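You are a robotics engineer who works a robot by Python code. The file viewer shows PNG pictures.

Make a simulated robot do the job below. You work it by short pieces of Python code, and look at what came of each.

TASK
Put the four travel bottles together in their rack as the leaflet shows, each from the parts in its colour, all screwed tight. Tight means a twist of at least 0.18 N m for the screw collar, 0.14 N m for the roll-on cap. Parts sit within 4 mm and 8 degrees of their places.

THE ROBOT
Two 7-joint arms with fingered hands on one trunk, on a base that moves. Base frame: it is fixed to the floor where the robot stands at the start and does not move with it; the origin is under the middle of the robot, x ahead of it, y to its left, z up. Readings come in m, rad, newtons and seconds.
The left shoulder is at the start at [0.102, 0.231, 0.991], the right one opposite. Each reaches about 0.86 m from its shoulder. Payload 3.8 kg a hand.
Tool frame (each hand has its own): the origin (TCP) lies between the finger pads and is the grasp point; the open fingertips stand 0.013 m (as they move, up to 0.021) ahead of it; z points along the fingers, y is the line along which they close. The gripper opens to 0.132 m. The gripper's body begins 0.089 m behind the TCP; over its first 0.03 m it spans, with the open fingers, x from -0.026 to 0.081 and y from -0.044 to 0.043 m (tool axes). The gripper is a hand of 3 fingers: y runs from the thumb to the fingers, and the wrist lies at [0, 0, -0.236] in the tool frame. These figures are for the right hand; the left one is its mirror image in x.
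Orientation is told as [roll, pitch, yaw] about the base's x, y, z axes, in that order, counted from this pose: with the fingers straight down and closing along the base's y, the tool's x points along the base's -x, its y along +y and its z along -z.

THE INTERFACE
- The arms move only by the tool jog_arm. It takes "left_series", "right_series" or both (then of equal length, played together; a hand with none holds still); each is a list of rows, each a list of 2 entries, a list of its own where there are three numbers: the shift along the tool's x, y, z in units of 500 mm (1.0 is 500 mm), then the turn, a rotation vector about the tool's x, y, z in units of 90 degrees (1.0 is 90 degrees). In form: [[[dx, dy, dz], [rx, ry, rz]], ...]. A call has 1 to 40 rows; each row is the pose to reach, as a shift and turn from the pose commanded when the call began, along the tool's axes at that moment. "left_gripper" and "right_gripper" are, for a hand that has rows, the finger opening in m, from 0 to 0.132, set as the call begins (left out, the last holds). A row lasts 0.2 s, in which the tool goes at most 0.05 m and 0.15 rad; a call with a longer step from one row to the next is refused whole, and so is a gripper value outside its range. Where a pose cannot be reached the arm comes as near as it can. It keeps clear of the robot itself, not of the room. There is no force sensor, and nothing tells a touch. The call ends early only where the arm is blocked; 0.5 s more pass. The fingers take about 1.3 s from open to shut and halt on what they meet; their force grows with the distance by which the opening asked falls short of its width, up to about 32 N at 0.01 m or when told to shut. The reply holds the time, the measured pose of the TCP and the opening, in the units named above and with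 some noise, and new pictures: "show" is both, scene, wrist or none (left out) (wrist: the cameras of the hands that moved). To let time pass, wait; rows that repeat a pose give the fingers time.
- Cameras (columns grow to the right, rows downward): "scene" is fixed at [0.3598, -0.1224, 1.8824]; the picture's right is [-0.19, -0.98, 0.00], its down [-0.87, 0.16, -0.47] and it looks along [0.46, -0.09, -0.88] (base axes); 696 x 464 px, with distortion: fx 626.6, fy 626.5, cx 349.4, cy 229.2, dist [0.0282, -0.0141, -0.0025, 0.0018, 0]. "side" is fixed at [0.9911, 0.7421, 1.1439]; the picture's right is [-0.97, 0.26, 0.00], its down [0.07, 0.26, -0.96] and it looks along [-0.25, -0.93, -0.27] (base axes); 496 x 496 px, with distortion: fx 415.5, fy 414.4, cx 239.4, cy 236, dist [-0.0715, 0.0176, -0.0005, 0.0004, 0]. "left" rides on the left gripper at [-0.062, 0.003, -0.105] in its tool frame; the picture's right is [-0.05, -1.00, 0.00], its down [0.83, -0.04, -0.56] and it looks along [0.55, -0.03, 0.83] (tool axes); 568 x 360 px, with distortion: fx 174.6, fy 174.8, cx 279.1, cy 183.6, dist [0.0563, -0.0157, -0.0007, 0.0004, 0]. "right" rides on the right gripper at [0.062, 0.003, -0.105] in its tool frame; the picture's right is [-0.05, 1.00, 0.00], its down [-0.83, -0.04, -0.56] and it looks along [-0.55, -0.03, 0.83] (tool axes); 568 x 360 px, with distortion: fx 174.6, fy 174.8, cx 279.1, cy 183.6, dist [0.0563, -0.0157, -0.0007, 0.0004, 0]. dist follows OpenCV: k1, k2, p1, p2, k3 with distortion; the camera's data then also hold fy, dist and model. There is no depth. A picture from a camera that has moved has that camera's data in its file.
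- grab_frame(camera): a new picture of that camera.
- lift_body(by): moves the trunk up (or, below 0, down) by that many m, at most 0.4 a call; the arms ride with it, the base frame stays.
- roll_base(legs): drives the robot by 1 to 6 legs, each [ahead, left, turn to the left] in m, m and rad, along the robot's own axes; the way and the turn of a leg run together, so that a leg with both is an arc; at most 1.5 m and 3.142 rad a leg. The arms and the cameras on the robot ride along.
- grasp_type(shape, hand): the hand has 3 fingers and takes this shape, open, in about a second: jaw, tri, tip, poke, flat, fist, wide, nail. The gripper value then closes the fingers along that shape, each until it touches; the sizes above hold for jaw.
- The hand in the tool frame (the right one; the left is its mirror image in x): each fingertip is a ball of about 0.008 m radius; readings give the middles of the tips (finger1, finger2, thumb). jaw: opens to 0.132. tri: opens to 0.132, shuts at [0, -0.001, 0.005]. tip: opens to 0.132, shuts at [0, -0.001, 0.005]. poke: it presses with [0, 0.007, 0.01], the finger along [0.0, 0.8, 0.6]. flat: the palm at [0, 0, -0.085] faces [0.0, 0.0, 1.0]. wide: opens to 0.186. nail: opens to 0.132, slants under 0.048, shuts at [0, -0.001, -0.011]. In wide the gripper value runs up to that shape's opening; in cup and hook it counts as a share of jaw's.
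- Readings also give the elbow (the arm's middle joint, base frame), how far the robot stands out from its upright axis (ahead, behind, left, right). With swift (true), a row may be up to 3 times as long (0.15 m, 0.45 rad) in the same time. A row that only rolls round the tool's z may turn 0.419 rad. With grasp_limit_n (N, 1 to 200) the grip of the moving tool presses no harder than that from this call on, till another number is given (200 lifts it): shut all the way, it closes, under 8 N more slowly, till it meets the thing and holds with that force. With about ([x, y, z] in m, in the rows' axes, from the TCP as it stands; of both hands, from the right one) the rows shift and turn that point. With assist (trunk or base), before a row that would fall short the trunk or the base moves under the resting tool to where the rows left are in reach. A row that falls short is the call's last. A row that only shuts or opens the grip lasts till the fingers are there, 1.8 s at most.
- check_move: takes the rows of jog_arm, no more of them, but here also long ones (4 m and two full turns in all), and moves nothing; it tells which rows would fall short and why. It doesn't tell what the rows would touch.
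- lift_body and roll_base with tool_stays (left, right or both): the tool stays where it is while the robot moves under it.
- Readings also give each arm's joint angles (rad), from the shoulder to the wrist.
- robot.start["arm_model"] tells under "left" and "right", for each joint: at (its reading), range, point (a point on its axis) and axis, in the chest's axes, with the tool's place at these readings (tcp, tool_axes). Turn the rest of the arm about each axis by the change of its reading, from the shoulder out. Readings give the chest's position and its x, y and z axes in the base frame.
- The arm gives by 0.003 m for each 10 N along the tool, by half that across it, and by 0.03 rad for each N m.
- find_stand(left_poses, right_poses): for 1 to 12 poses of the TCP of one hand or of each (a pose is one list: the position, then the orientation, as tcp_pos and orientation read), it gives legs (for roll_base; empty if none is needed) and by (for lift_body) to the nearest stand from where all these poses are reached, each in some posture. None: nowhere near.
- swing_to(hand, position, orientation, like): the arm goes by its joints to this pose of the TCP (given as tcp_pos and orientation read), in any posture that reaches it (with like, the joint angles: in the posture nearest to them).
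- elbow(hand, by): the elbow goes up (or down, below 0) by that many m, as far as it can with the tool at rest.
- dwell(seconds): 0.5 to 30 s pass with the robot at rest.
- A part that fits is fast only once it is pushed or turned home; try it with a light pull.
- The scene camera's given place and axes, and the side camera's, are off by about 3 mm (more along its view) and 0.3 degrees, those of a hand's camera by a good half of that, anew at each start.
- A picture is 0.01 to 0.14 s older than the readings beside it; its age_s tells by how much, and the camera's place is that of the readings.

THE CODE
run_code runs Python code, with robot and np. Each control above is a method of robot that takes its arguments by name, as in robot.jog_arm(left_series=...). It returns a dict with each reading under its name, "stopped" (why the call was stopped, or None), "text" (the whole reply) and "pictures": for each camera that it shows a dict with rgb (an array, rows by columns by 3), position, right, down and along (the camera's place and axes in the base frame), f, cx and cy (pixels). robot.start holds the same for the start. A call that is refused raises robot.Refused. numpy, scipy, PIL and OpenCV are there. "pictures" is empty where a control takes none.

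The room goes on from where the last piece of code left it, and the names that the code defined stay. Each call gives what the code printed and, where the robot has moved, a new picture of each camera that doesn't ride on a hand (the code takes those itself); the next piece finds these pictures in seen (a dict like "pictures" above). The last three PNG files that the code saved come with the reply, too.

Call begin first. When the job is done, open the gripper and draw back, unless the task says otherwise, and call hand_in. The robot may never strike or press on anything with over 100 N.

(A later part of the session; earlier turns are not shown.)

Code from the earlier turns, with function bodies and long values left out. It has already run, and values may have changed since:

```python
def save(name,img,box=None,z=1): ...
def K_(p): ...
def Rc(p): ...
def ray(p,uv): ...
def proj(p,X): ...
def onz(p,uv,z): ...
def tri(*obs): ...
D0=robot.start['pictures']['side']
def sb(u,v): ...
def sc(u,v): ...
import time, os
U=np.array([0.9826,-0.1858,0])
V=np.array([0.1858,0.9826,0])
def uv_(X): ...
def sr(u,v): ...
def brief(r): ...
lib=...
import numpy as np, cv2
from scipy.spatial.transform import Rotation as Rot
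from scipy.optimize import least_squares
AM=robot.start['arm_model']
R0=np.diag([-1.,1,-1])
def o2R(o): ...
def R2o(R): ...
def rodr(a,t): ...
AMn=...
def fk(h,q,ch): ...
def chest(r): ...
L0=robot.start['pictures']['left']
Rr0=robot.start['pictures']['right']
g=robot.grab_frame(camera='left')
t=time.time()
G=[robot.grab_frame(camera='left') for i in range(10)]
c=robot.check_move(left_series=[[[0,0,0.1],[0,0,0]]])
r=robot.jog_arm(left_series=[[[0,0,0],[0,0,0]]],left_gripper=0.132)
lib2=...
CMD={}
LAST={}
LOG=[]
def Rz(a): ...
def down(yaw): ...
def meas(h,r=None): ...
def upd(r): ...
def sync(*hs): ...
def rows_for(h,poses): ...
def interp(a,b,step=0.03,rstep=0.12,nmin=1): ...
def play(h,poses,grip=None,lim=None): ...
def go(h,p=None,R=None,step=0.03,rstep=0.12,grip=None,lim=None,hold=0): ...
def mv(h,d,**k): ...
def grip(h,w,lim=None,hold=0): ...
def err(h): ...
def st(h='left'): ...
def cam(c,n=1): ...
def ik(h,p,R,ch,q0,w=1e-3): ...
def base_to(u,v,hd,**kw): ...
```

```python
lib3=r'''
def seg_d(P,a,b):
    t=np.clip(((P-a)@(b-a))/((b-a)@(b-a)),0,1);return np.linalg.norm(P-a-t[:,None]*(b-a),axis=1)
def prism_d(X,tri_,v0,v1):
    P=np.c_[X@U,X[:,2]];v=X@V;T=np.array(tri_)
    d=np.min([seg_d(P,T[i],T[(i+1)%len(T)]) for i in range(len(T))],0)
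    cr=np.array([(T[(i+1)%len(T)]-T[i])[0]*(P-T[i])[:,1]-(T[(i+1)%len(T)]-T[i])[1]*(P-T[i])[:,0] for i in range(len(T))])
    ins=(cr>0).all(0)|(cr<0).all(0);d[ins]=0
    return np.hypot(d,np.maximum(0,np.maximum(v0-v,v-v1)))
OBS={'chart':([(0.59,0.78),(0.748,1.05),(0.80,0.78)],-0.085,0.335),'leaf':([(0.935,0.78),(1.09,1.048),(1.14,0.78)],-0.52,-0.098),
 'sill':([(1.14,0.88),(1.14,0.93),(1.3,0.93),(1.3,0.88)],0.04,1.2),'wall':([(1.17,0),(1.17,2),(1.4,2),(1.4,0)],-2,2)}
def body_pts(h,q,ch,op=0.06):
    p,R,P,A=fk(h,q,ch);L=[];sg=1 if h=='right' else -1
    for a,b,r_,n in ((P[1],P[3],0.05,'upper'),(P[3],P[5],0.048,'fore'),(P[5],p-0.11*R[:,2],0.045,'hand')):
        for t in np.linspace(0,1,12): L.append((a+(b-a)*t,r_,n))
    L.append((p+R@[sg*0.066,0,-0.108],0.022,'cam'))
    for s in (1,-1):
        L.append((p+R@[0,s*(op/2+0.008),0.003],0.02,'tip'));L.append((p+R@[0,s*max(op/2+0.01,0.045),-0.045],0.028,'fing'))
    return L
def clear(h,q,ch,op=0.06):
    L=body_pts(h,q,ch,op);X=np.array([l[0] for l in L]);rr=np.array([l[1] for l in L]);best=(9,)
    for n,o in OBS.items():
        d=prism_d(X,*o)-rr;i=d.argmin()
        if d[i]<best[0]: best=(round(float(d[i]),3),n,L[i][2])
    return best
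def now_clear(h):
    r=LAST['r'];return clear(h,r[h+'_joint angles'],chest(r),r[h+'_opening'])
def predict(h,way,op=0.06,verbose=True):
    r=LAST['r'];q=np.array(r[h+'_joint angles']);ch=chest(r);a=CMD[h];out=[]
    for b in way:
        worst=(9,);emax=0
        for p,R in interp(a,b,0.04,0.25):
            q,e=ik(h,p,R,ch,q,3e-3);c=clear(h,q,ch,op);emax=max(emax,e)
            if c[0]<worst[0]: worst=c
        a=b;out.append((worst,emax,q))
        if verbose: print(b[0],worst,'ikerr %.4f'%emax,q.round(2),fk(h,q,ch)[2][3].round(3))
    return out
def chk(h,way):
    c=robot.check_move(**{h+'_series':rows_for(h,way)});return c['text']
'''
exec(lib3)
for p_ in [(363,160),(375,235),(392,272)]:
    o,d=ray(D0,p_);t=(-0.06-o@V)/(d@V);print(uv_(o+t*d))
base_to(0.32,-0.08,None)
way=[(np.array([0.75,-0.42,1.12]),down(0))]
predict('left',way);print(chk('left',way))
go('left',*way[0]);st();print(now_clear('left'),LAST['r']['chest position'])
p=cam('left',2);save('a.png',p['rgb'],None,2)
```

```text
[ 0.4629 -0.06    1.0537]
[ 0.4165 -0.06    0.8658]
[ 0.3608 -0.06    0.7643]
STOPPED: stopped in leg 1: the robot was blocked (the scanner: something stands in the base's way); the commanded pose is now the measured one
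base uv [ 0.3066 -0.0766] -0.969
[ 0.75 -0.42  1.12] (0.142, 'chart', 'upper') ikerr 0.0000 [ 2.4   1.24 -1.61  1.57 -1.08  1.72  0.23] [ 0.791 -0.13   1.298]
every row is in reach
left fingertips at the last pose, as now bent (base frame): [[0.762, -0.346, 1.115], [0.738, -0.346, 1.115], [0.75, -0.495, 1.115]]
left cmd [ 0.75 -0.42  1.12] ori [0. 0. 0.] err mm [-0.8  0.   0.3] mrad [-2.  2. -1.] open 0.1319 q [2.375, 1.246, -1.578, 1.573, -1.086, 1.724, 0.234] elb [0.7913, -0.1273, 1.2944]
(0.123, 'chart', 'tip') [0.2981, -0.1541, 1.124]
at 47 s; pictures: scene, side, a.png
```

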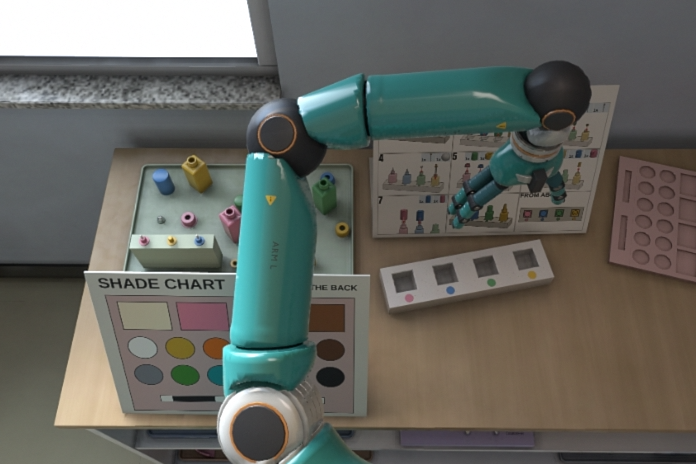

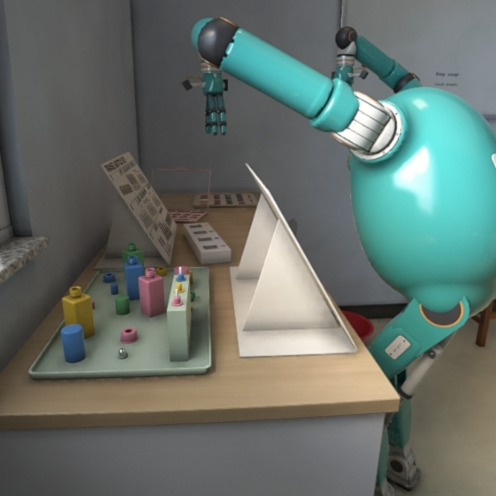

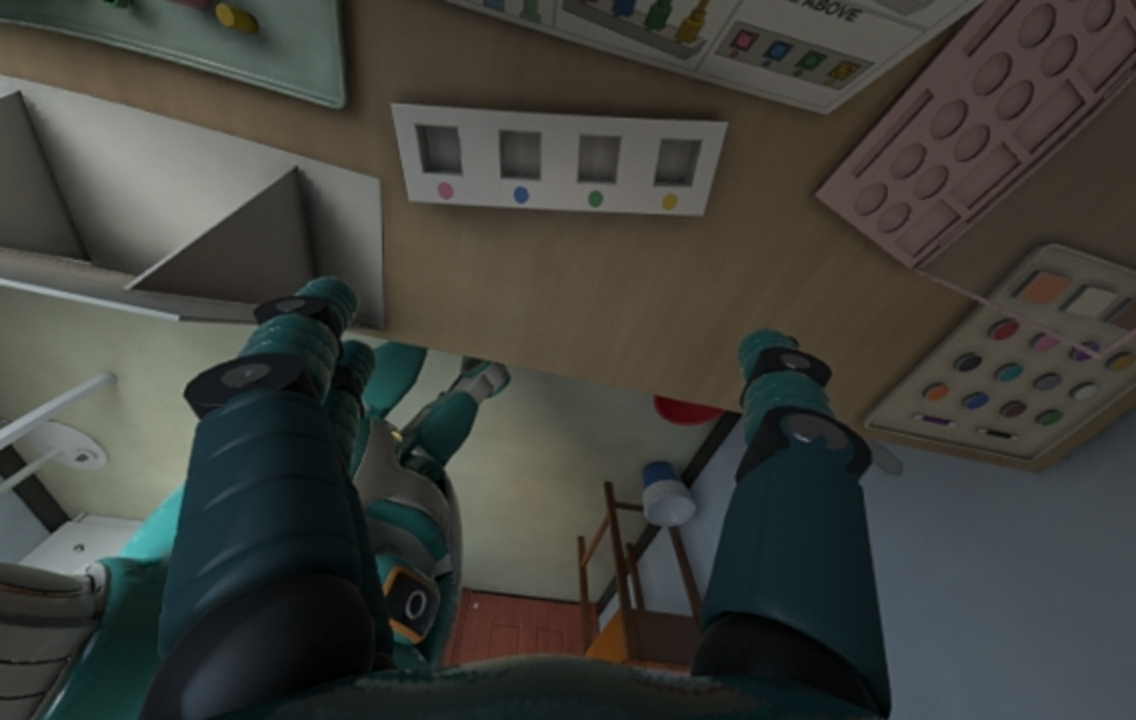

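```python
TL=np.array([1.0489,-0.2951,1.0453]);TR=np.array([0.981,-0.7082,1.0453]);BL=np.array([0.8999,-0.2716,0.7887])
ex=(TR-TL)/np.linalg.norm(TR-TL);ey=BL-TL;ey-=ex*(ey@ex);Hh=np.linalg.norm(ey);ey/=Hh;nn=np.cross(ex,ey);print(nn,Hh,np.linalg.norm(TR-TL))
Rl=np.c_[ey,-ex,nn];print(np.linalg.det(Rl))
def lp(a,b,d=0.045): return TL+ex*a+ey*b-nn*d
way=[(np.array([0.85,-0.47,1.08]),Rl),(lp(0.21,0.14),Rl),(lp(0.30,0.20),Rl),(lp(0.15,0.22),Rl)]
predict('left',way,op=0.132);print(chk('left',way))
```

```text
[ 0.8507 -0.1398 -0.5068] 0.29765055748388236 0.41864306992950456
0.9999999999999998
[ 0.85 -0.47  1.08] (0.135, 'chart', 'tip') ikerr 0.0000 [ 2.38  1.08 -1.89  1.92 -2.08  1.7   0.51] [ 0.775 -0.182  1.292]
[ 0.9066 -0.4845  0.9474] (0.02, 'leaf', 'tip') ikerr 0.0000 [ 2.12  1.   -2.    1.76 -2.3   1.51  0.63] [ 0.791 -0.21   1.221]
[ 0.862  -0.5684  0.8957] (0.018, 'leaf', 'tip') ikerr 0.0000 [ 2.01  0.68 -1.95  1.41 -2.26  1.49  0.62] [ 0.741 -0.292  1.169]
[ 0.8763 -0.4187  0.8784] (0.019, 'leaf', 'tip') ikerr 0.0000 [ 2.01  1.03 -2.07  1.99 -2.43  1.6   0.88] [ 0.804 -0.198  1.192]
every row is in reach
left fingertips at the last pose, as now bent (base frame): [[0.898, -0.348, 0.886], [0.886, -0.346, 0.865], [0.868, -0.494, 0.876]]
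at 47 s; pictures: scene, side
```

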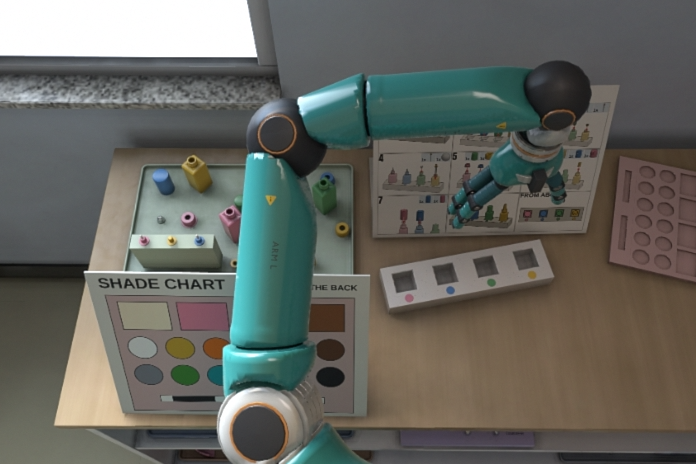

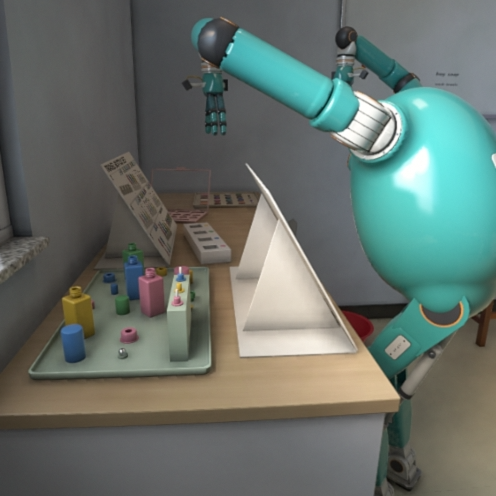

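```python
def rect(p,O,ax,ay,w,h,res,key='f32'):
    a,b=np.meshgrid(np.arange(0,w,res),np.arange(0,h,res))
    X=O+a[...,None]*ax+b[...,None]*ay
    uv=fproj(p,X.reshape(-1,3)).reshape(a.shape+(2,)).astype(np.float32)
    return cv2.remap(p[key] if key in p else p['rgb'].astype(np.float32),uv[...,0],uv[...,1],cv2.INTER_CUBIC)
def fproj(p,X):
    c=(np.atleast_2d(X)-np.array(p['position']))@Rc(p).T
    z=np.maximum(c[:,2],1e-4);x=c[:,0]/z;y=c[:,1]/z;k1,k2,p1,p2,k3=p['dist'];r2=np.minimum(x*x+y*y,4.5)
    f=1+k1*r2+k2*r2*r2
    return np.c_[p['f']*(x*f+2*p1*x*y+p2*(r2+2*x*x))+p['cx'],p['fy']*(y*f+p1*(r2+2*y*y)+2*p2*x*y)+p['cy']]
def bright(im,q=99.5,g=0.85):
    im=np.clip(im.astype(np.float32)/np.percentile(im,q),0,1)**g;return (im*255).astype(np.uint8)
go('left',*way[0]);LP=[]
for w in way[1:]:
    go('left',*w,step=0.02);LP.append(cam('left',4));print(now_clear('left'))
save('a.png',bright(rect(LP[0],TL+0.03*ey+0.10*ex,ex,ey,0.32,0.10,0.00023)))
save('b.png',bright(rect(LP[1],TL+0.11*ey+0.14*ex,ex,ey,0.28,0.11,0.0002)))
save('c.png',bright(rect(LP[2],TL+0.11*ey,ex,ey,0.28,0.13,0.0002)))
```

```text
(0.018, 'leaf', 'tip')
(0.018, 'leaf', 'tip')
(0.022, 'leaf', 'tip')
at 55 s; pictures: scene, side, a.png, b.png, c.png
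```

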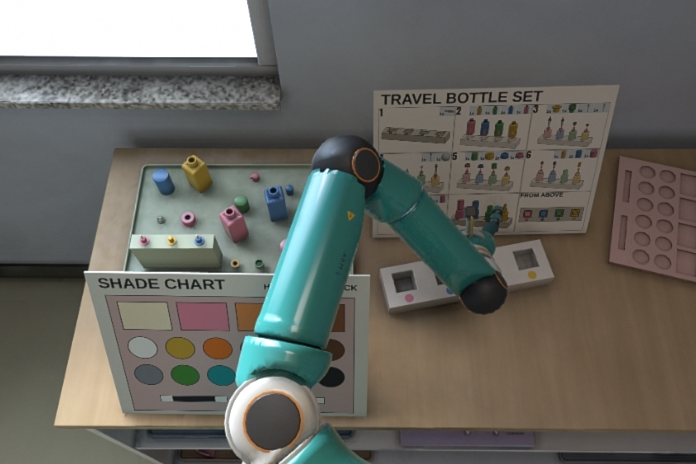

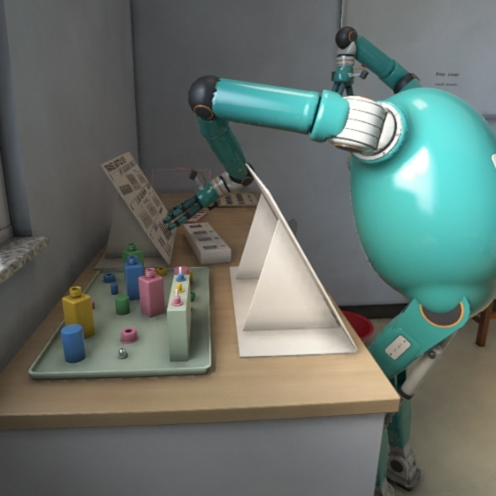

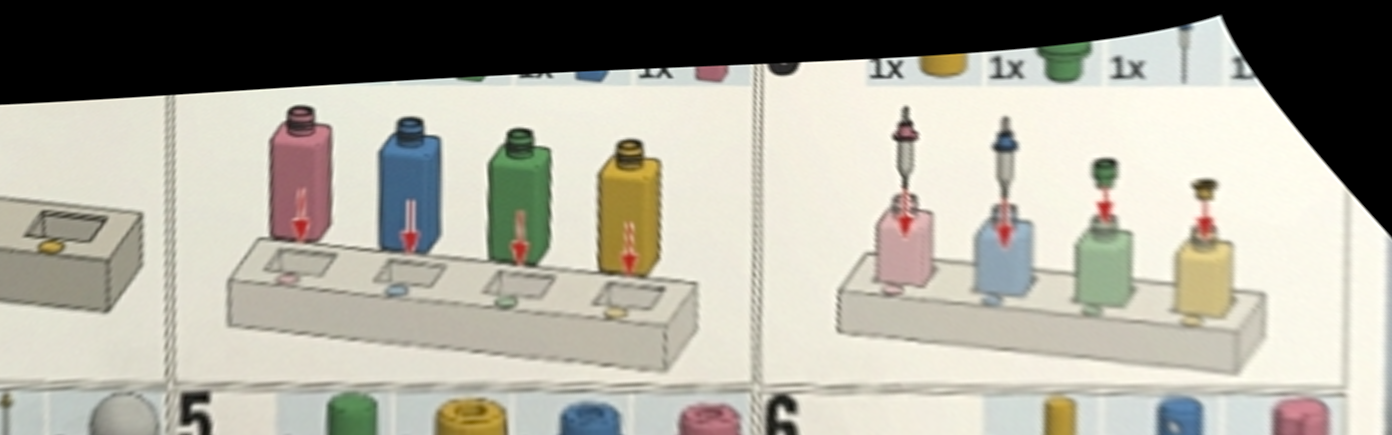

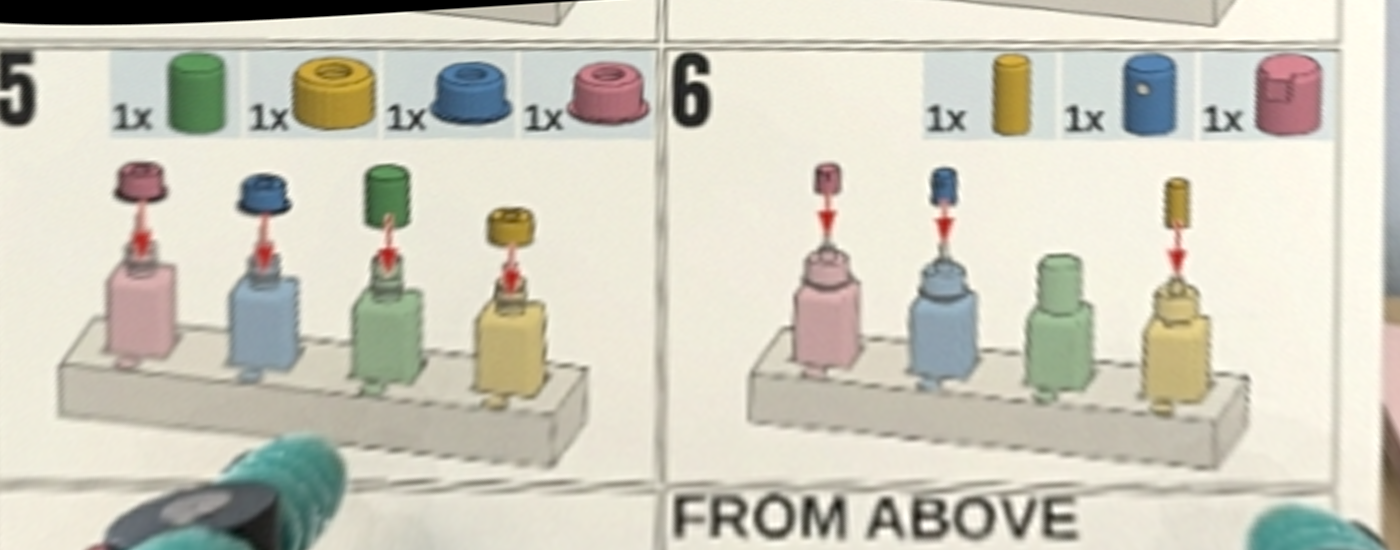

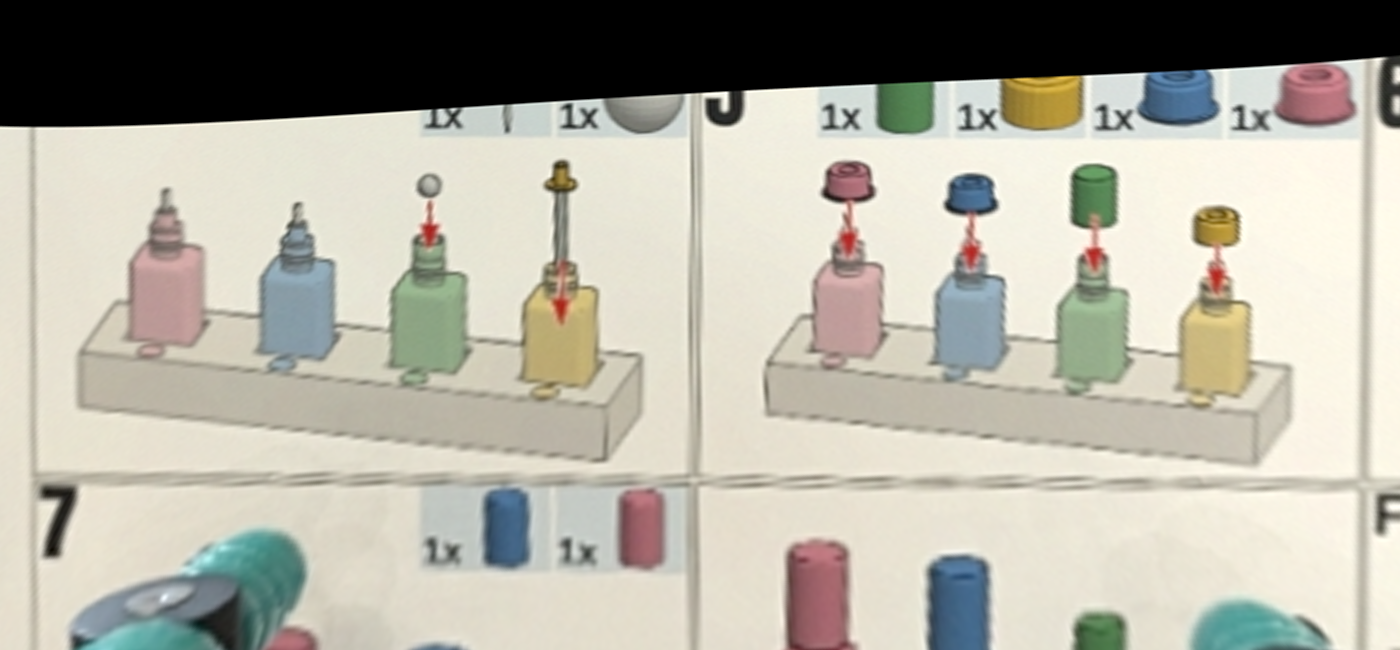

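```python
go('left',lp(0.28,0.09,0.04),Rl,step=0.02);pa=cam('left',4)
R2_=Rl@Rot.from_rotvec([0,0.45,0]).as_matrix()
print(R2_[:,2])
w=(lp(0.26,0.22,0.05),R2_);predict('left',[w],op=0.132)
go('left',*w,step=0.02);pb=cam('left',4)
save('a.png',bright(rect(pa,TL+0.03*ey+0.26*ex,ex,ey,0.15,0.09,0.00013)))
save('b.png',bright(rect(pb,TL+0.20*ey+0.0*ex,ex,ey,0.42,0.1,0.0003)))
save('c.png',bright(rect(LP[1],TL+0.115*ey+0.33*ex,ex,ey,0.08,0.03,0.0001)))
go('left',[0.82,-0.45,1.0],Rl@Rot.from_rotvec([0,0.6,0]).as_matrix());st()
```

```text
[ 0.5485 -0.0902 -0.8313]
[ 0.8542 -0.5266  0.881 ] (0.016, 'leaf', 'tip') ikerr 0.0000 [ 2.01  0.9  -1.83  1.49 -1.91  1.3   0.37] [ 0.783 -0.236  1.193]
left cmd [ 0.82 -0.45  1.  ] ori [-0.    -0.439 -0.163] err mm [-1.  -1.  -0.2] mrad [-3. -2. -4.] open 0.1319 q [2.248, 1.204, -1.738, 1.803, -1.635, 1.484, 0.276] elb [0.8015, -0.1513, 1.2597]
at 61 s; pictures: scene, side, a.png, b.png, c.png
```

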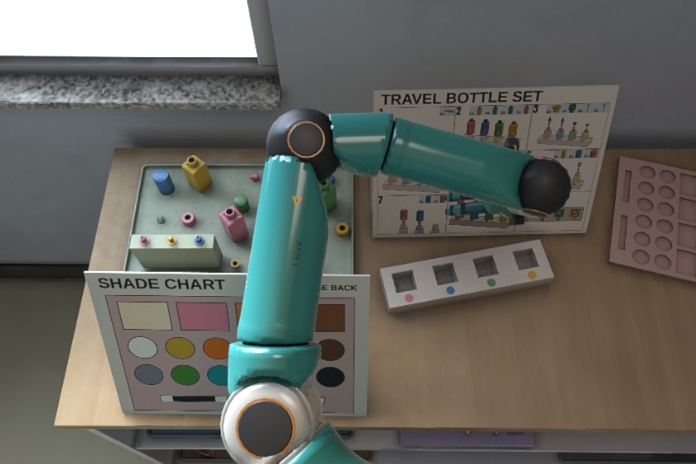

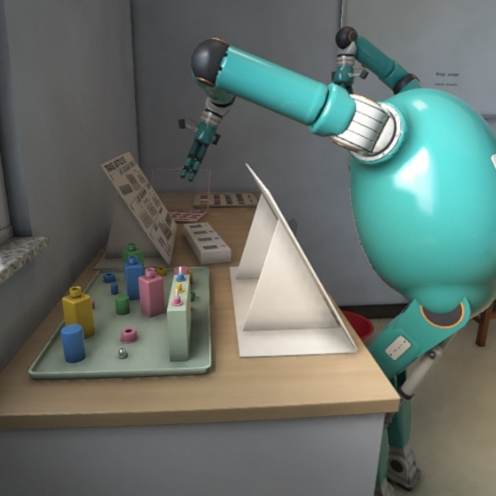

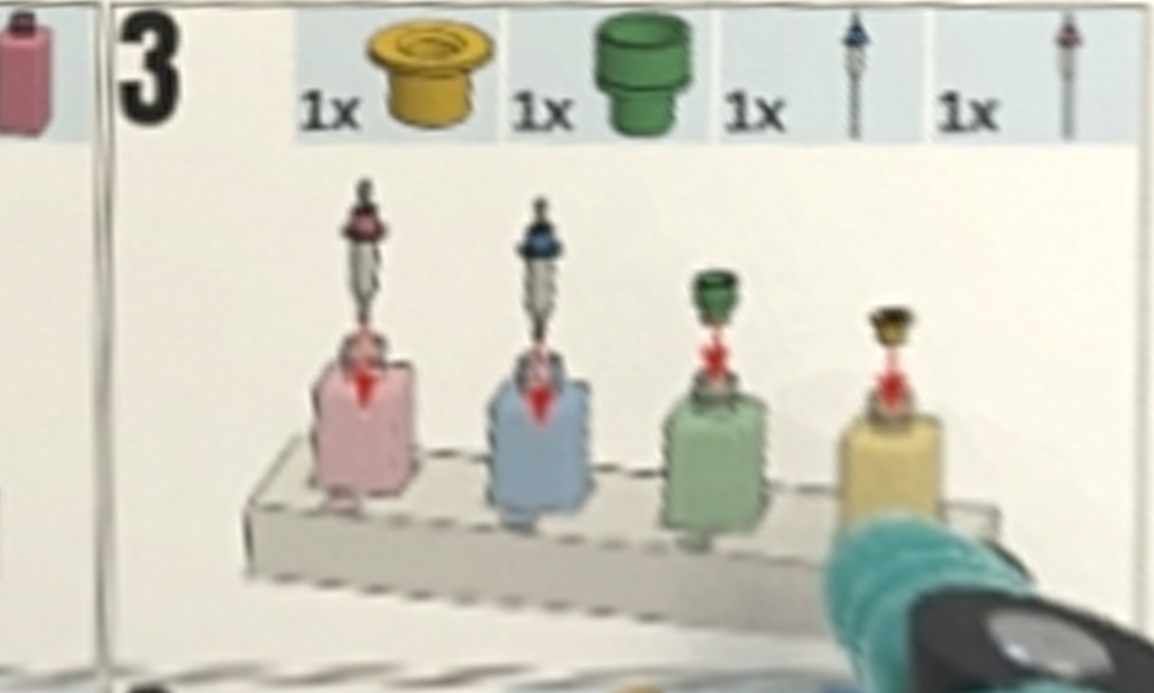

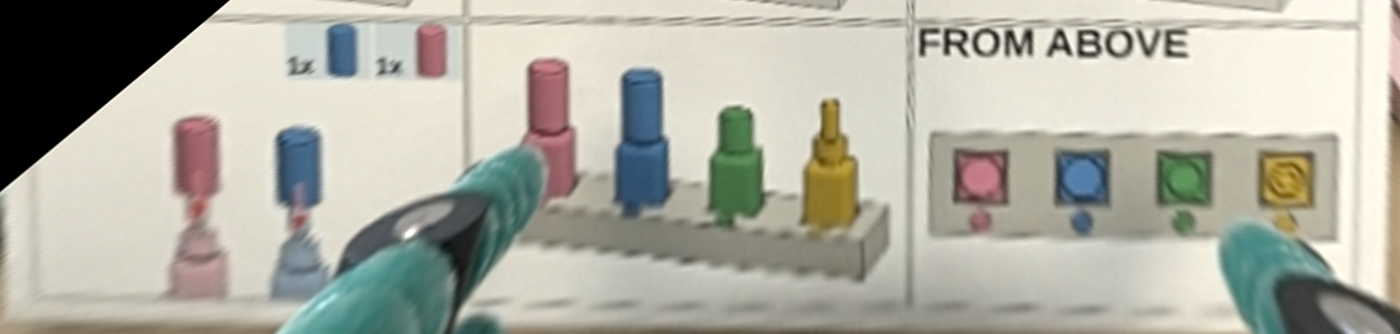

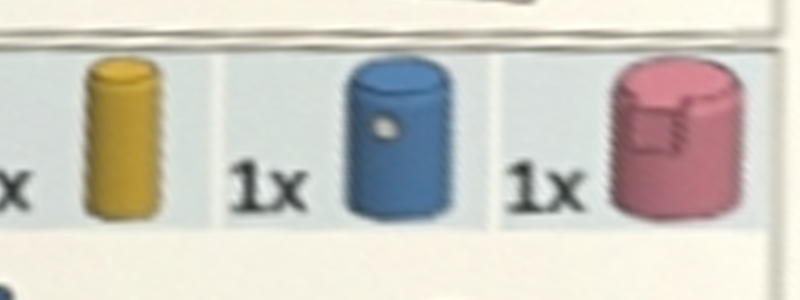

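```python
def tilt(yaw,ax=0,ay=0): return down(yaw)@Rot.from_rotvec([ax,ay,0]).as_matrix()
way=[(np.array([0.77,-0.42,0.95]),down(0))]
c0=np.array([0.762,-0.425,0.0])
for yaw,z,ax,ay,dy in [(0,0.85,0,0,0),(-0.7,0.86,0,0,0.01),(-1.4,0.85,0,0,0.03),(-2.1,0.86,0,0,0.0),(-2.7,0.85,0,0,0),(-2.7,0.92,0,0.3,-0.02),(-1.5,0.9,0,0.35,0.0),(-0.3,0.88,0.3,0,0),(0,0.87,-0.3,0.3,-0.03),(0,0.86,0,-0.35,0.02),(0.7,0.85,0,0,-0.02),(1.4,0.85,0,0,-0.03),(2.1,0.86,0,0,0),(2.3,0.93,0.2,0.2,0),(1.5,0.88,0,-0.3,0),(0.3,0.9,0,0,0.03),(0,0.85,0,0,0.05),(0,0.85,0,0,-0.05)]:
    way.append((c0+[0,dy,z],tilt(yaw,ax,ay)))
o=predict('left',way,op=0.132)
```

```text
[ 0.77 -0.42  0.95] (0.098, 'chart', 'fing') ikerr 0.0000 [ 2.11  1.28 -1.67  1.75 -1.28  1.39  0.27] [ 0.82  -0.129  1.233]
[ 0.762 -0.425  0.85 ] (0.073, 'chart', 'upper') ikerr 0.0000 [ 1.95  1.19 -1.74  1.76 -1.41  1.19  0.33] [ 0.824 -0.152  1.192]
[ 0.762 -0.415  0.86 ] (0.073, 'chart', 'upper') ikerr 0.0000 [ 1.94  1.23 -1.7   1.8  -1.42  1.22 -0.36] [ 0.827 -0.14   1.194]
[ 0.762 -0.395  0.85 ] (0.051, 'leaf', 'tip') ikerr 0.0000 [ 1.91  1.28 -1.7   1.87 -1.46  1.21 -1.04] [ 0.832 -0.123  1.189]
[ 0.762 -0.425  0.86 ] (0.048, 'leaf', 'tip') ikerr 0.0000 [ 1.91  1.2  -1.65  1.76 -1.43  1.25 -1.77] [ 0.827 -0.147  1.185]
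[ 0.762 -0.425  0.85 ] (0.055, 'leaf', 'tip') ikerr 0.0000 [ 1.88  1.2  -1.64  1.76 -1.45  1.25 -2.36] [ 0.828 -0.148  1.178]
[ 0.762 -0.445  0.92 ] (0.078, 'chart', 'upper') ikerr 0.0000 [ 2.08  1.04 -1.68  1.7  -1.51  1.54 -2.23] [ 0.798 -0.202  1.217]
[ 0.762 -0.425  0.9  ] (0.069, 'leaf', 'tip') ikerr 0.0000 [ 2.02  0.98 -1.73  1.41 -1.19  1.63 -1.32] [ 0.794 -0.218  1.197]
[ 0.762 -0.425  0.88 ] (0.072, 'leaf', 'tip') ikerr 0.0000 [ 1.97  1.42 -1.75  1.94 -1.42  0.91 -0.02] [ 0.834 -0.082  1.207]
[ 0.762 -0.455  0.87 ] (0.057, 'chart', 'upper') ikerr 0.0001 [ 1.93  0.89 -1.75  1.09 -0.96  1.59 -0.1 ] [ 0.787 -0.239  1.165]
[ 0.762 -0.405  0.86 ] (0.073, 'chart', 'fing') ikerr 0.0001 [ 2.09  1.13 -1.89  2.   -1.74  1.3   0.73] [ 0.81  -0.173  1.219]
[ 0.762 -0.445  0.85 ] (0.054, 'leaf', 'tip') ikerr 0.0000 [ 1.98  1.13 -1.77  1.68 -1.38  1.18  1.  ] [ 0.817 -0.171  1.194]
[ 0.762 -0.455  0.85 ] (0.038, 'leaf', 'tip') ikerr 0.0000 [ 2.01  1.1  -1.81  1.64 -1.35  1.17  1.68] [ 0.812 -0.182  1.198]
[ 0.762 -0.425  0.86 ] (0.043, 'leaf', 'tip') ikerr 0.0000 [ 2.06  1.18 -1.87  1.76 -1.34  1.14  2.41] [ 0.817 -0.156  1.214]
[ 0.762 -0.425  0.93 ] (0.089, 'leaf', 'tip') ikerr 0.0000 [ 2.27  1.16 -1.9   1.92 -1.52  1.31  2.86] [ 0.8   -0.161  1.261]
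[ 0.762 -0.425  0.88 ] (0.058, 'leaf', 'tip') ikerr 0.0000 [ 2.05  0.99 -1.82  1.48 -1.22  1.5   1.72] [ 0.794 -0.215  1.204]
[ 0.762 -0.395  0.9  ] (0.06, 'leaf', 'tip') ikerr 0.0000 [ 2.02  1.32 -1.7   1.88 -1.37  1.29  0.63] [ 0.828 -0.114  1.215]
[ 0.762 -0.375  0.85 ] (0.044, 'chart', 'fing') ikerr 0.0000 [ 1.92  1.34 -1.73  1.93 -1.47  1.19  0.37] [ 0.834 -0.106  1.195]
[ 0.762 -0.475  0.85 ] (0.066, 'chart', 'upper') ikerr 0.0000 [ 1.93  1.05 -1.69  1.55 -1.38  1.24  0.27] [ 0.81  -0.194  1.178]
at 61 s; pictures: none, as the robot has not moved
```

```python
CAL=[]
go('left',*way[0])
for w in way[1:]:
    go('left',*w,step=0.025,rstep=0.14);CAL.append(cam('left',2));e=err('left');print(e[0].round(1),e[1].round(0),now_clear('left'),LAST['r']['chest position'])
go('left',[0.77,-0.42,0.95],down(0))
def grid(ims,nc):
    h=max(i.shape[0] for i in ims);w=max(i.shape[1] for i in ims);nr=-(-len(ims)//nc)
    G=np.zeros((nr*(h+2),nc*(w+2),3),np.uint8)
    for k,i in enumerate(ims): G[(k//nc)*(h+2):(k//nc)*(h+2)+i.shape[0],(k%nc)*(w+2):(k%nc)*(w+2)+i.shape[1]]=i
    return G
X_=np.array([1.,0,0]);Y_=np.array([0,1.,0])
save('a.png',grid([bright(rect(p,np.array([0.835,-0.255,0.8145]),-Y_,-X_,0.335,0.10,0.0007)) for p in CAL],3))
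save('b.png',CAL[0]['rgb'],None,2)
```

```text
[-0.3 -0.1 -0.9] [-5. -3.  2.] (0.074, 'chart', 'upper') [0.3001, -0.1539, 1.1223]
[ 0.3 -2.1 -0.5] [ 0. -0. -1.] (0.077, 'chart', 'upper') [0.2978, -0.1519, 1.1255]
[-0.2 -2.5 -1.5] [-2. -2. -3.] (0.051, 'leaf', 'tip') [0.2988, -0.1529, 1.1233]
[ 0.6 -0.5  0.8] [-5.  5. -7.] (0.051, 'leaf', 'tip') [0.2995, -0.1537, 1.1229]
[ 0.  -0.9 -0.6] [-4. -4. -2.] (0.066, 'chart', 'upper') [0.2995, -0.1538, 1.1227]
[ 0.2  0.1 -0.1] [-3.  3. -4.] (0.093, 'chart', 'upper') [0.2994, -0.1539, 1.1226]
[-0.4 -1.3  1.1] [-2.  3. -1.] (0.069, 'leaf', 'tip') [0.2996, -0.1539, 1.123]
[-0.7 -1.6  0.2] [-2.  6.  0.] (0.082, 'chart', 'fore') [0.2984, -0.1532, 1.1277]
[ 0.3 -0.3  0.3] [-0.  3. -2.] (0.058, 'chart', 'upper') [0.2984, -0.1534, 1.1277]
[-0.5 -1.5 -1.6] [ 0.  1. -4.] (0.075, 'chart', 'fing') [0.2992, -0.1552, 1.1226]
[ 0.7 -1.1 -0.9] [0. 1. 1.] (0.053, 'leaf', 'tip') [0.2985, -0.1524, 1.127]
[-0.9 -2.3 -0.6] [3. 2. 5.] (0.037, 'leaf', 'tip') [0.2989, -0.1529, 1.1267]
[ 0.2 -0.8 -0.1] [-3. -3.  0.] (0.062, 'leaf', 'tip') [0.2989, -0.1529, 1.1265]
[-0.5 -1.6 -0.1] [-5.  3.  4.] (0.117, 'leaf', 'tip') [0.297, -0.1511, 1.1308]
[-0.1 -1.1  0.5] [ 1.  6. -3.] (0.057, 'leaf', 'tip') [0.2972, -0.1513, 1.1308]
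[-0.7 -0.9 -0.5] [-3. -1. -8.] (0.069, 'chart', 'fing') [0.2979, -0.1526, 1.1269]
[-1.2 -1.9  1.1] [-2.  2. -5.] (0.045, 'chart', 'fing') [0.2979, -0.1526, 1.1269]
[-0.9 -1.7  0. ] [ 0.  2. -3.] (0.079, 'chart', 'upper') [0.2983, -0.1511, 1.1286]
at 91 s; pictures: scene, side, a.png, b.png
```

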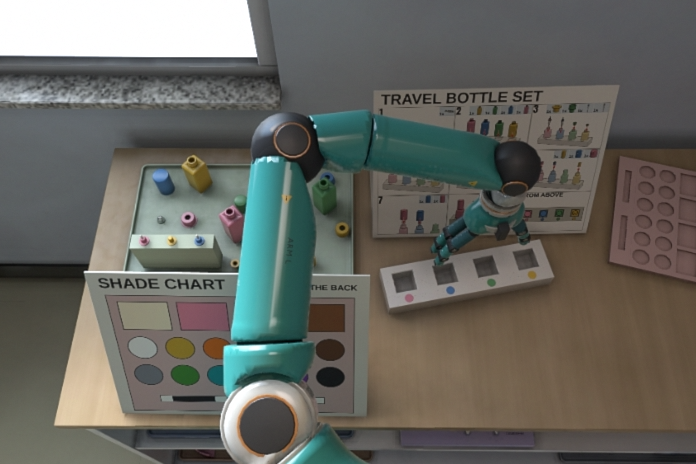

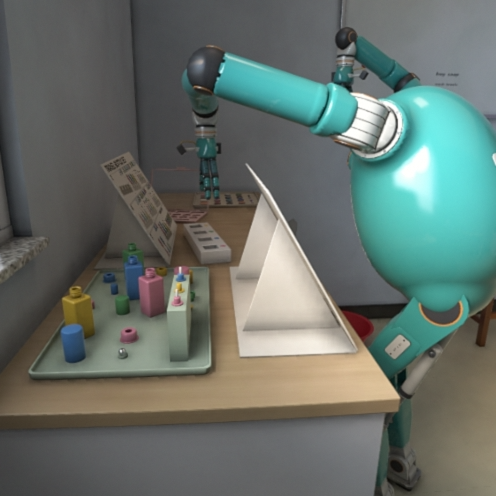

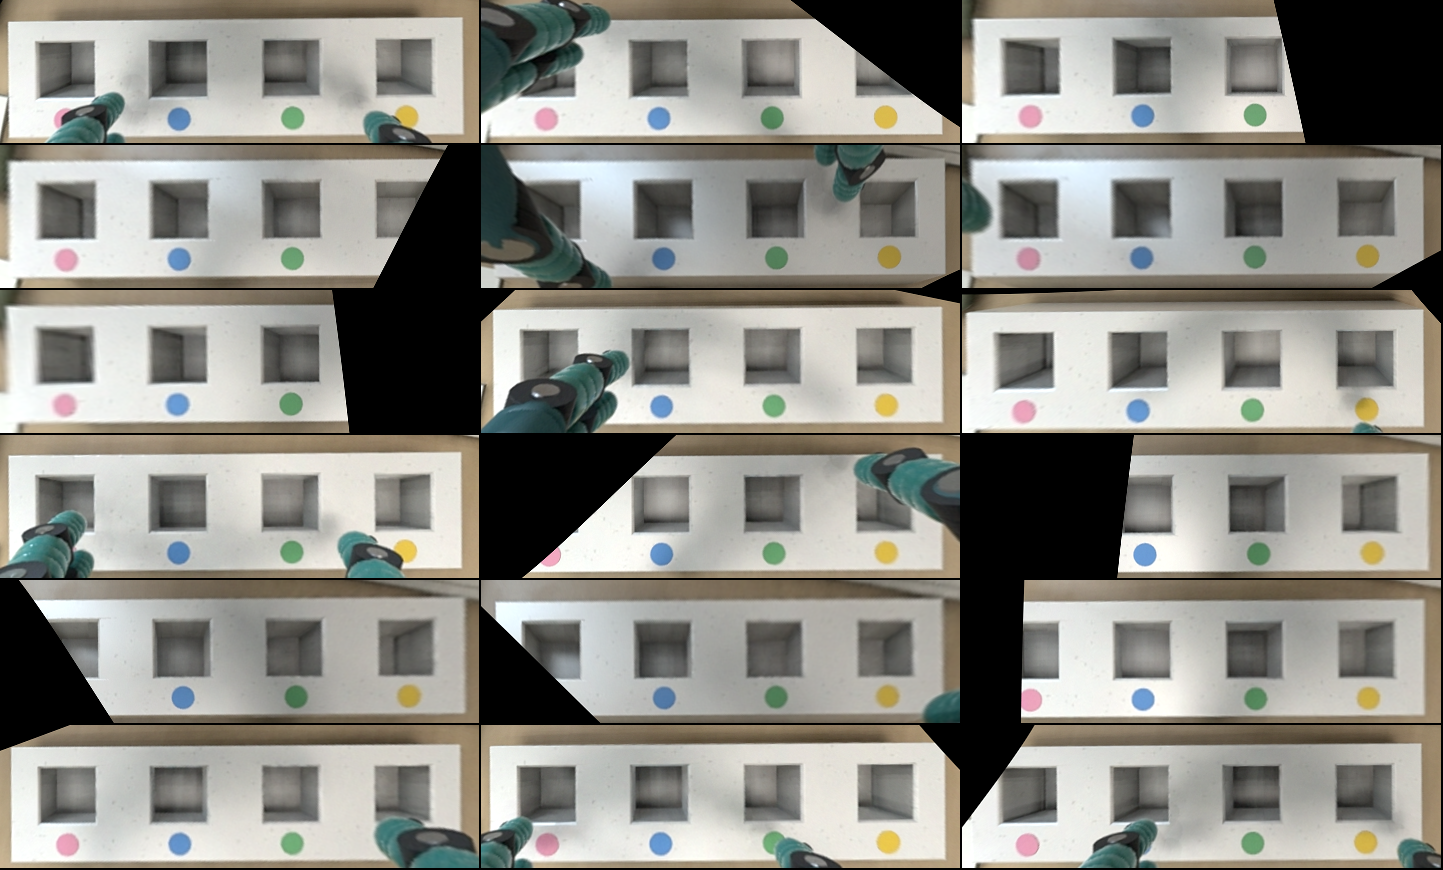

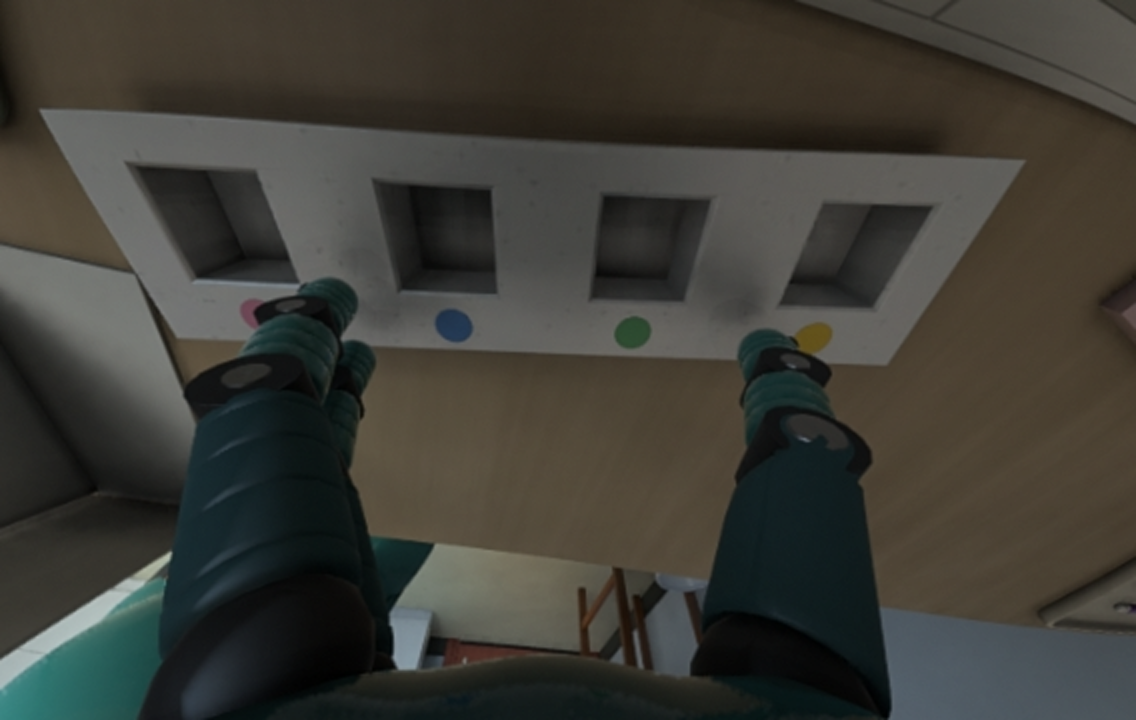

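```python
lib4=r'''
from scipy.ndimage import map_coordinates,gaussian_filter1d
def samp(img,uv):
    return cv2.remap(img,uv[...,0].astype(np.float32),uv[...,1].astype(np.float32),cv2.INTER_CUBIC,borderMode=cv2.BORDER_REPLICATE)
def img32(p): return p['f32'] if 'f32' in p else p['rgb'].astype(np.float32)
def hand_mask(p):
    if 'hm' in p: return p['hm']
    im=cv2.GaussianBlur(img32(p),(0,0),0.8);r,g,b=im[...,0],im[...,1],im[...,2]
    m=((g>r*1.3+4)&(b>r*1.3+4)&(b<g*1.22)&(b>g*0.85)).astype(np.uint8)
    m=cv2.morphologyEx(m,cv2.MORPH_OPEN,np.ones((3,3),np.uint8))
    m=cv2.morphologyEx(m,cv2.MORPH_CLOSE,cv2.getStructuringElement(cv2.MORPH_ELLIPSE,(15,15)))
    p['hm']=cv2.dilate(m,np.ones((5,5),np.uint8))>0
    return p['hm']
def find_edges(p,X,T,rng=3.0,thr=3.0,mask=True,feat=None,sign=None):
    uv=fproj(p,X);t=fproj(p,X+T*1e-4)-uv;t/=np.linalg.norm(t,axis=1)[:,None]+1e-12;n=np.c_[t[:,1],-t[:,0]]
    s=np.arange(-rng-1,rng+1.01,0.25);im=img32(p) if feat is None else feat
    pr=np.mean([samp(im,uv[:,None]+s[None,:,None]*n[:,None]+k*t[:,None]) for k in(-0.7,0,0.7)],0)
    if pr.ndim==2: pr=pr[...,None]
    g=gaussian_filter1d(pr,2,axis=1,order=1)*4
    g=np.linalg.norm(g,axis=2) if sign is None else g[...,0]*np.reshape(sign,(-1,1))
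    gw=g*np.exp(-0.5*(s/(rng*1.2))**2);gw[:,:4]=-1;gw[:,-4:]=-1
    pk=np.zeros_like(g,bool);pk[:,1:-1]=(g[:,1:-1]>=g[:,:-2])&(g[:,1:-1]>g[:,2:]);gw[~pk]=-1
    i=np.clip(gw.argmax(1),1,len(s)-2);k=np.arange(len(X));a,b,c=g[k,i-1],g[k,i],g[k,i+1]
    off=s[i]+0.25*np.clip((a-c)/(2*(a-2*b+c)-1e-9),-1,1)
    H,W=im.shape[:2];ok=(gw[k,i]>0)&(b>thr)&(uv[:,0]>4)&(uv[:,0]<W-5)&(uv[:,1]>4)&(uv[:,1]<H-5)
    ok&=((X-p['position'])@np.array(p['along']))>0.01
    if mask and p.get('name') in('left','right'):
        ok&=~hand_mask(p)[np.clip(uv[:,1].round().astype(int),0,H-1),np.clip(uv[:,0].round().astype(int),0,W-1)]
    return uv+n*off[:,None],n,ok
def line(a,b,n,m=0.1):
    a=np.array(a,float);b=np.array(b,float);t=np.linspace(m,1-m,n)[:,None];return a+(b-a)*t,np.tile((b-a)/np.linalg.norm(b-a),(n,1))
def circ(c,r,n,a0=0,a1=2*np.pi,R=np.eye(3)):
    t=a0+(np.arange(n)+.5)/n*(a1-a0);return np.array(c)+r*np.c_[np.cos(t),np.sin(t),0*t]@R.T,np.c_[-np.sin(t),np.cos(t),0*t]@R.T
def cat(L): return np.vstack([l[0] for l in L]),np.vstack([l[1] for l in L])
def setcam(p,pos,Rm):
    q=dict(p);q['position']=pos;q['right'],q['down'],q['along']=Rm;return q
def rack_model(g):
    # g: pitch, hole half, dot x, dot r, xfront, xback, half length ; local frame: origin mid of holes, top plane
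    L=[]
    for k in range(4):
        y=(1.5-k)*g[0];h=g[1];C=[(h,y+h,0),(h,y-h,0),(-h,y-h,0),(-h,y+h,0)]
        L+=[line(C[i],C[(i+1)%4],6,0.15) for i in range(4)]
        L.append(circ((g[2],y,0.0003),g[3],16))
    C=[(g[5],g[6],0),(g[5],-g[6],0),(g[4],-g[6],0),(g[4],g[6],0)]
    L+=[line(C[i],C[(i+1)%4],30 if i%2==0 else 10,0.05) for i in range(4)]
    return cat(L)
'''
exec(lib4)
MOUNT={}
for h,p in (('left',CAL[0]),):
    Ms=[(p['tcp'][1].T@(p['position']-p['tcp'][0]),Rc(p)@p['tcp'][1]) for p in CAL]
    print(np.mean([m[0] for m in Ms],0),np.std([m[0] for m in Ms],0))
    MOUNT[h]=(np.mean([m[0] for m in Ms],0),Rot.from_matrix([m[1] for m in Ms]).mean().as_matrix())
NOM=dict(MOUNT)
g=np.array([0.078,0.0197,-0.0345,0.008,-0.045,0.034,0.1575]);rk=np.array([0.7892,-0.4225,0.8145,0.011])
def rackX(g,rk):
    X,T=rack_model(g);R=Rz(rk[3]);return X@R.T+rk[:3],T@R.T
def pert(p,d): return setcam(p,p['position']+d[:3],Rc(p)@Rot.from_rotvec(d[3:]).as_matrix().T)
Dv=np.zeros((len(CAL),6))
for p in CAL: hand_mask(p)
for it,rng in enumerate((4,3,2,1.5,1.5)):
    X,T=rackX(g,rk);E=[]
    for i,p in enumerate(CAL):
        o,n,ok=find_edges(pert(p,Dv[i]),X,T,rng);E.append((o,n,ok))
        f=lambda d:np.r_[((fproj(pert(p,d),X[ok])-o[ok])*n[ok]).sum(1),d[:3]*50,d[3:]*10]
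        s=least_squares(f,Dv[i],loss='cauchy',f_scale=0.4,x_scale=1e-3);Dv[i]=s.x
    def f(gg):
        X,T=rackX(np.r_[g[0],gg],rk)
        return np.concatenate([((fproj(pert(p,Dv[i]),X[E[i][2]])-E[i][0][E[i][2]])*E[i][1][E[i][2]]).sum(1) for i,p in enumerate(CAL)])
    s=least_squares(f,g[1:],loss='cauchy',f_scale=0.4,x_scale=1e-3);g[1:]=s.x;print(g,np.median(abs(s.fun)))
print((Dv*1000).round(1))
```

```text
[-0.062   0.0034 -0.1044] [0.0013 0.001  0.0005]
[ 0.078   0.0195 -0.0343  0.0077 -0.0461  0.034   0.1574] 0.32835844798971314
[ 0.078   0.0194 -0.0342  0.0079 -0.0462  0.0341  0.1573] 0.19126558943026048
[ 0.078   0.0193 -0.0342  0.0079 -0.0462  0.0341  0.1572] 0.16465451287550503
[ 0.078   0.0193 -0.0342  0.0079 -0.0462  0.0341  0.1572] 0.16176059046287034
[ 0.078   0.0193 -0.0342  0.0079 -0.0462  0.0341  0.1571] 0.1632747821333192
[[ -0.3  -3.1  -0.9   1.2 -13.    1.4]
 [ -2.6  -4.1  -0.4   4.9 -28.6   3.2]
 [ -0.4  -2.   -0.4  -0.3  -6.    4.6]
 [ -0.1  -2.   -1.3  -2.2  -0.8   4.7]
 [ -1.3   0.1  -1.1  -4.3  -6.2   3.3]
 [ -1.5  -1.   -1.6  -5.8  -4.3   1.6]
 [ -1.2  -2.4  -2.4   1.   -7.5   6.2]
 [ -0.6  -2.7   0.6   2.5  -8.9   3.7]
 [  1.4  -2.5  -1.6  -2.6  -7.    6. ]
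 [  0.   -4.4  -1.2   3.   -8.5   4.1]
 [ -0.9  -2.5   0.7   0.6 -23.3   3.9]
 [  0.6  -0.6  -2.3  -1.9 -15.1   3.4]
 [  1.1  -1.2  -1.5  -1.   -5.4   4.5]
 [  0.5  -0.7  -0.4  -2.4  -7.1   3.1]
 [  2.6  -2.3  -1.   -0.4  -1.3   5.5]
 [ -1.3  -3.7   0.8   3.3 -19.1   4.6]
 [ -1.   -3.8  -0.7   3.1 -15.8   3.1]
 [ -0.   -3.5   0.2   0.7 -16.2   2.5]]
at 91 s; pictures: none, as the robot has not moved
```

```python
def cam_from(p,pose,mount):
    return setcam(p,pose[0]+pose[1]@mount[0],mount[1]@pose[1].T)
def mnt(base,d): return (base[0]+d[:3],base[1]@Rot.from_rotvec(d[3:]).as_matrix().T)
def src(p,kind,off):
    if kind=='cmd': return (p['cmd'][0]+off[:3],p['cmd'][1]@Rot.from_rotvec(off[3:]).as_matrix())
    if kind=='tcp': return p['tcp']
    if kind=='cam':
        R=Rc(p).T@NOM['left'][1];return (p['position']-R@NOM['left'][0],R)
for kind in ('cmd','tcp','cam'):
    def f(x):
        X,T=rackX(g,x[6:10]);m=mnt(NOM['left'],x[:6])
        return np.concatenate([((fproj(cam_from(p,src(p,kind,np.zeros(6)),m),X[E[i][2]])-E[i][0][E[i][2]])*E[i][1][E[i][2]]).sum(1) for i,p in enumerate(CAL)])
    s=least_squares(f,np.r_[np.zeros(6),rk],loss='soft_l1',f_scale=0.5,x_scale=1e-3)
    print(kind,(s.x[:6]*1000).round(2),s.x[6:],np.median(abs(s.fun)))
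    # per view residual shift at the rack
    X,T=rackX(g,s.x[6:10]);m=mnt(NOM['left'],s.x[:6]);out=[]
    for i,p in enumerate(CAL):
        c=cam_from(p,src(p,kind,np.zeros(6)),m);ok=E[i][2]
        ff=lambda d:((fproj(c,X[ok]+d)-E[i][0][ok])*E[i][1][ok]).sum(1)
        out.append(least_squares(ff,np.zeros(3),loss='cauchy',f_scale=0.4,x_scale=1e-3).x*1000)
    print(np.array(out).T.round(1),np.std(out,0))
```

```text
cmd [-0.08 -1.56  0.76 -1.28 -0.08 -3.54] [ 0.7872 -0.4193  0.815   0.0129] 0.4078675221178312
[[-0.5  0.3 -0.4 -0.3  0.2  0.1  0.1  0.2  0.   0.3 -0.4  0.3 -0.4  1.2 -0.2 -0.  -0.2 -0.1]
 [-0.5 -0.3  0.5  0.4 -0.3 -0.2  0.2  0.1  0.2 -0.9 -0.6  0.1  0.2  0.1 -0.2  0.4  0.2  0.1]
 [ 0.8  0.3  0.9  0.3  0.  -0.4  0.1 -0.1 -0.6  1.2  0.4  0.3  0.2 -1.2 -0.2 -0.6 -1.1 -1.2]] [0.3803 0.3727 0.6896]
tcp [-0.45 -1.88  0.18 -3.39  0.78 -4.67] [ 0.7868 -0.4207  0.8155  0.0124] 0.4992438896632097
[[-0.1  1.1 -0.2  0.5  0.2  0.1 -0.1 -0.3  1.   0.   0.8 -0.4  0.1  0.3 -0.3 -0.1 -1.1 -0.5]
 [ 0.4 -1.2 -1.   0.8 -0.2  0.5 -0.3 -0.1  1.1 -1.1 -0.2 -0.4  0.8 -0.8  0.3  0.6 -0.5 -0.2]
 [ 0.1 -0.  -0.4  0.8  0.1 -0.7  1.1  0.2 -0.3 -0.2 -0.2 -0.2  0.5 -1.1  0.3 -0.8  0.  -1. ]] [0.5215 0.6717 0.571 ]
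cam [-0.59 -1.64 -1.19 -2.17  0.2  -2.33] [ 0.788  -0.4205  0.8169  0.0097] 0.46730142954683634
[[ 0.3 -0.9 -0.4 -0.1  0.7  0.6  0.6  0.6  0.  -0.2  0.  -0.2  0.1 -0.5 -0.3 -0.3  0.5 -0.5]
 [-0.4 -0.1 -0.7  0.5 -0.5  0.8 -0.8 -0.6 -0.1  0.3 -0.2 -0.8  0.3  0.1  0.4  0.2 -0.   0.1]
 [ 0.4  0.4 -0.7  0.3 -0.6  0.2  0.8 -0.9  0.4  0.1 -0.8  0.7 -0.1 -1.7 -0.2 -1.1  0.4 -0.7]] [0.4465 0.4452 0.6822]
at 91 s; pictures: none, as the robot has not moved
```

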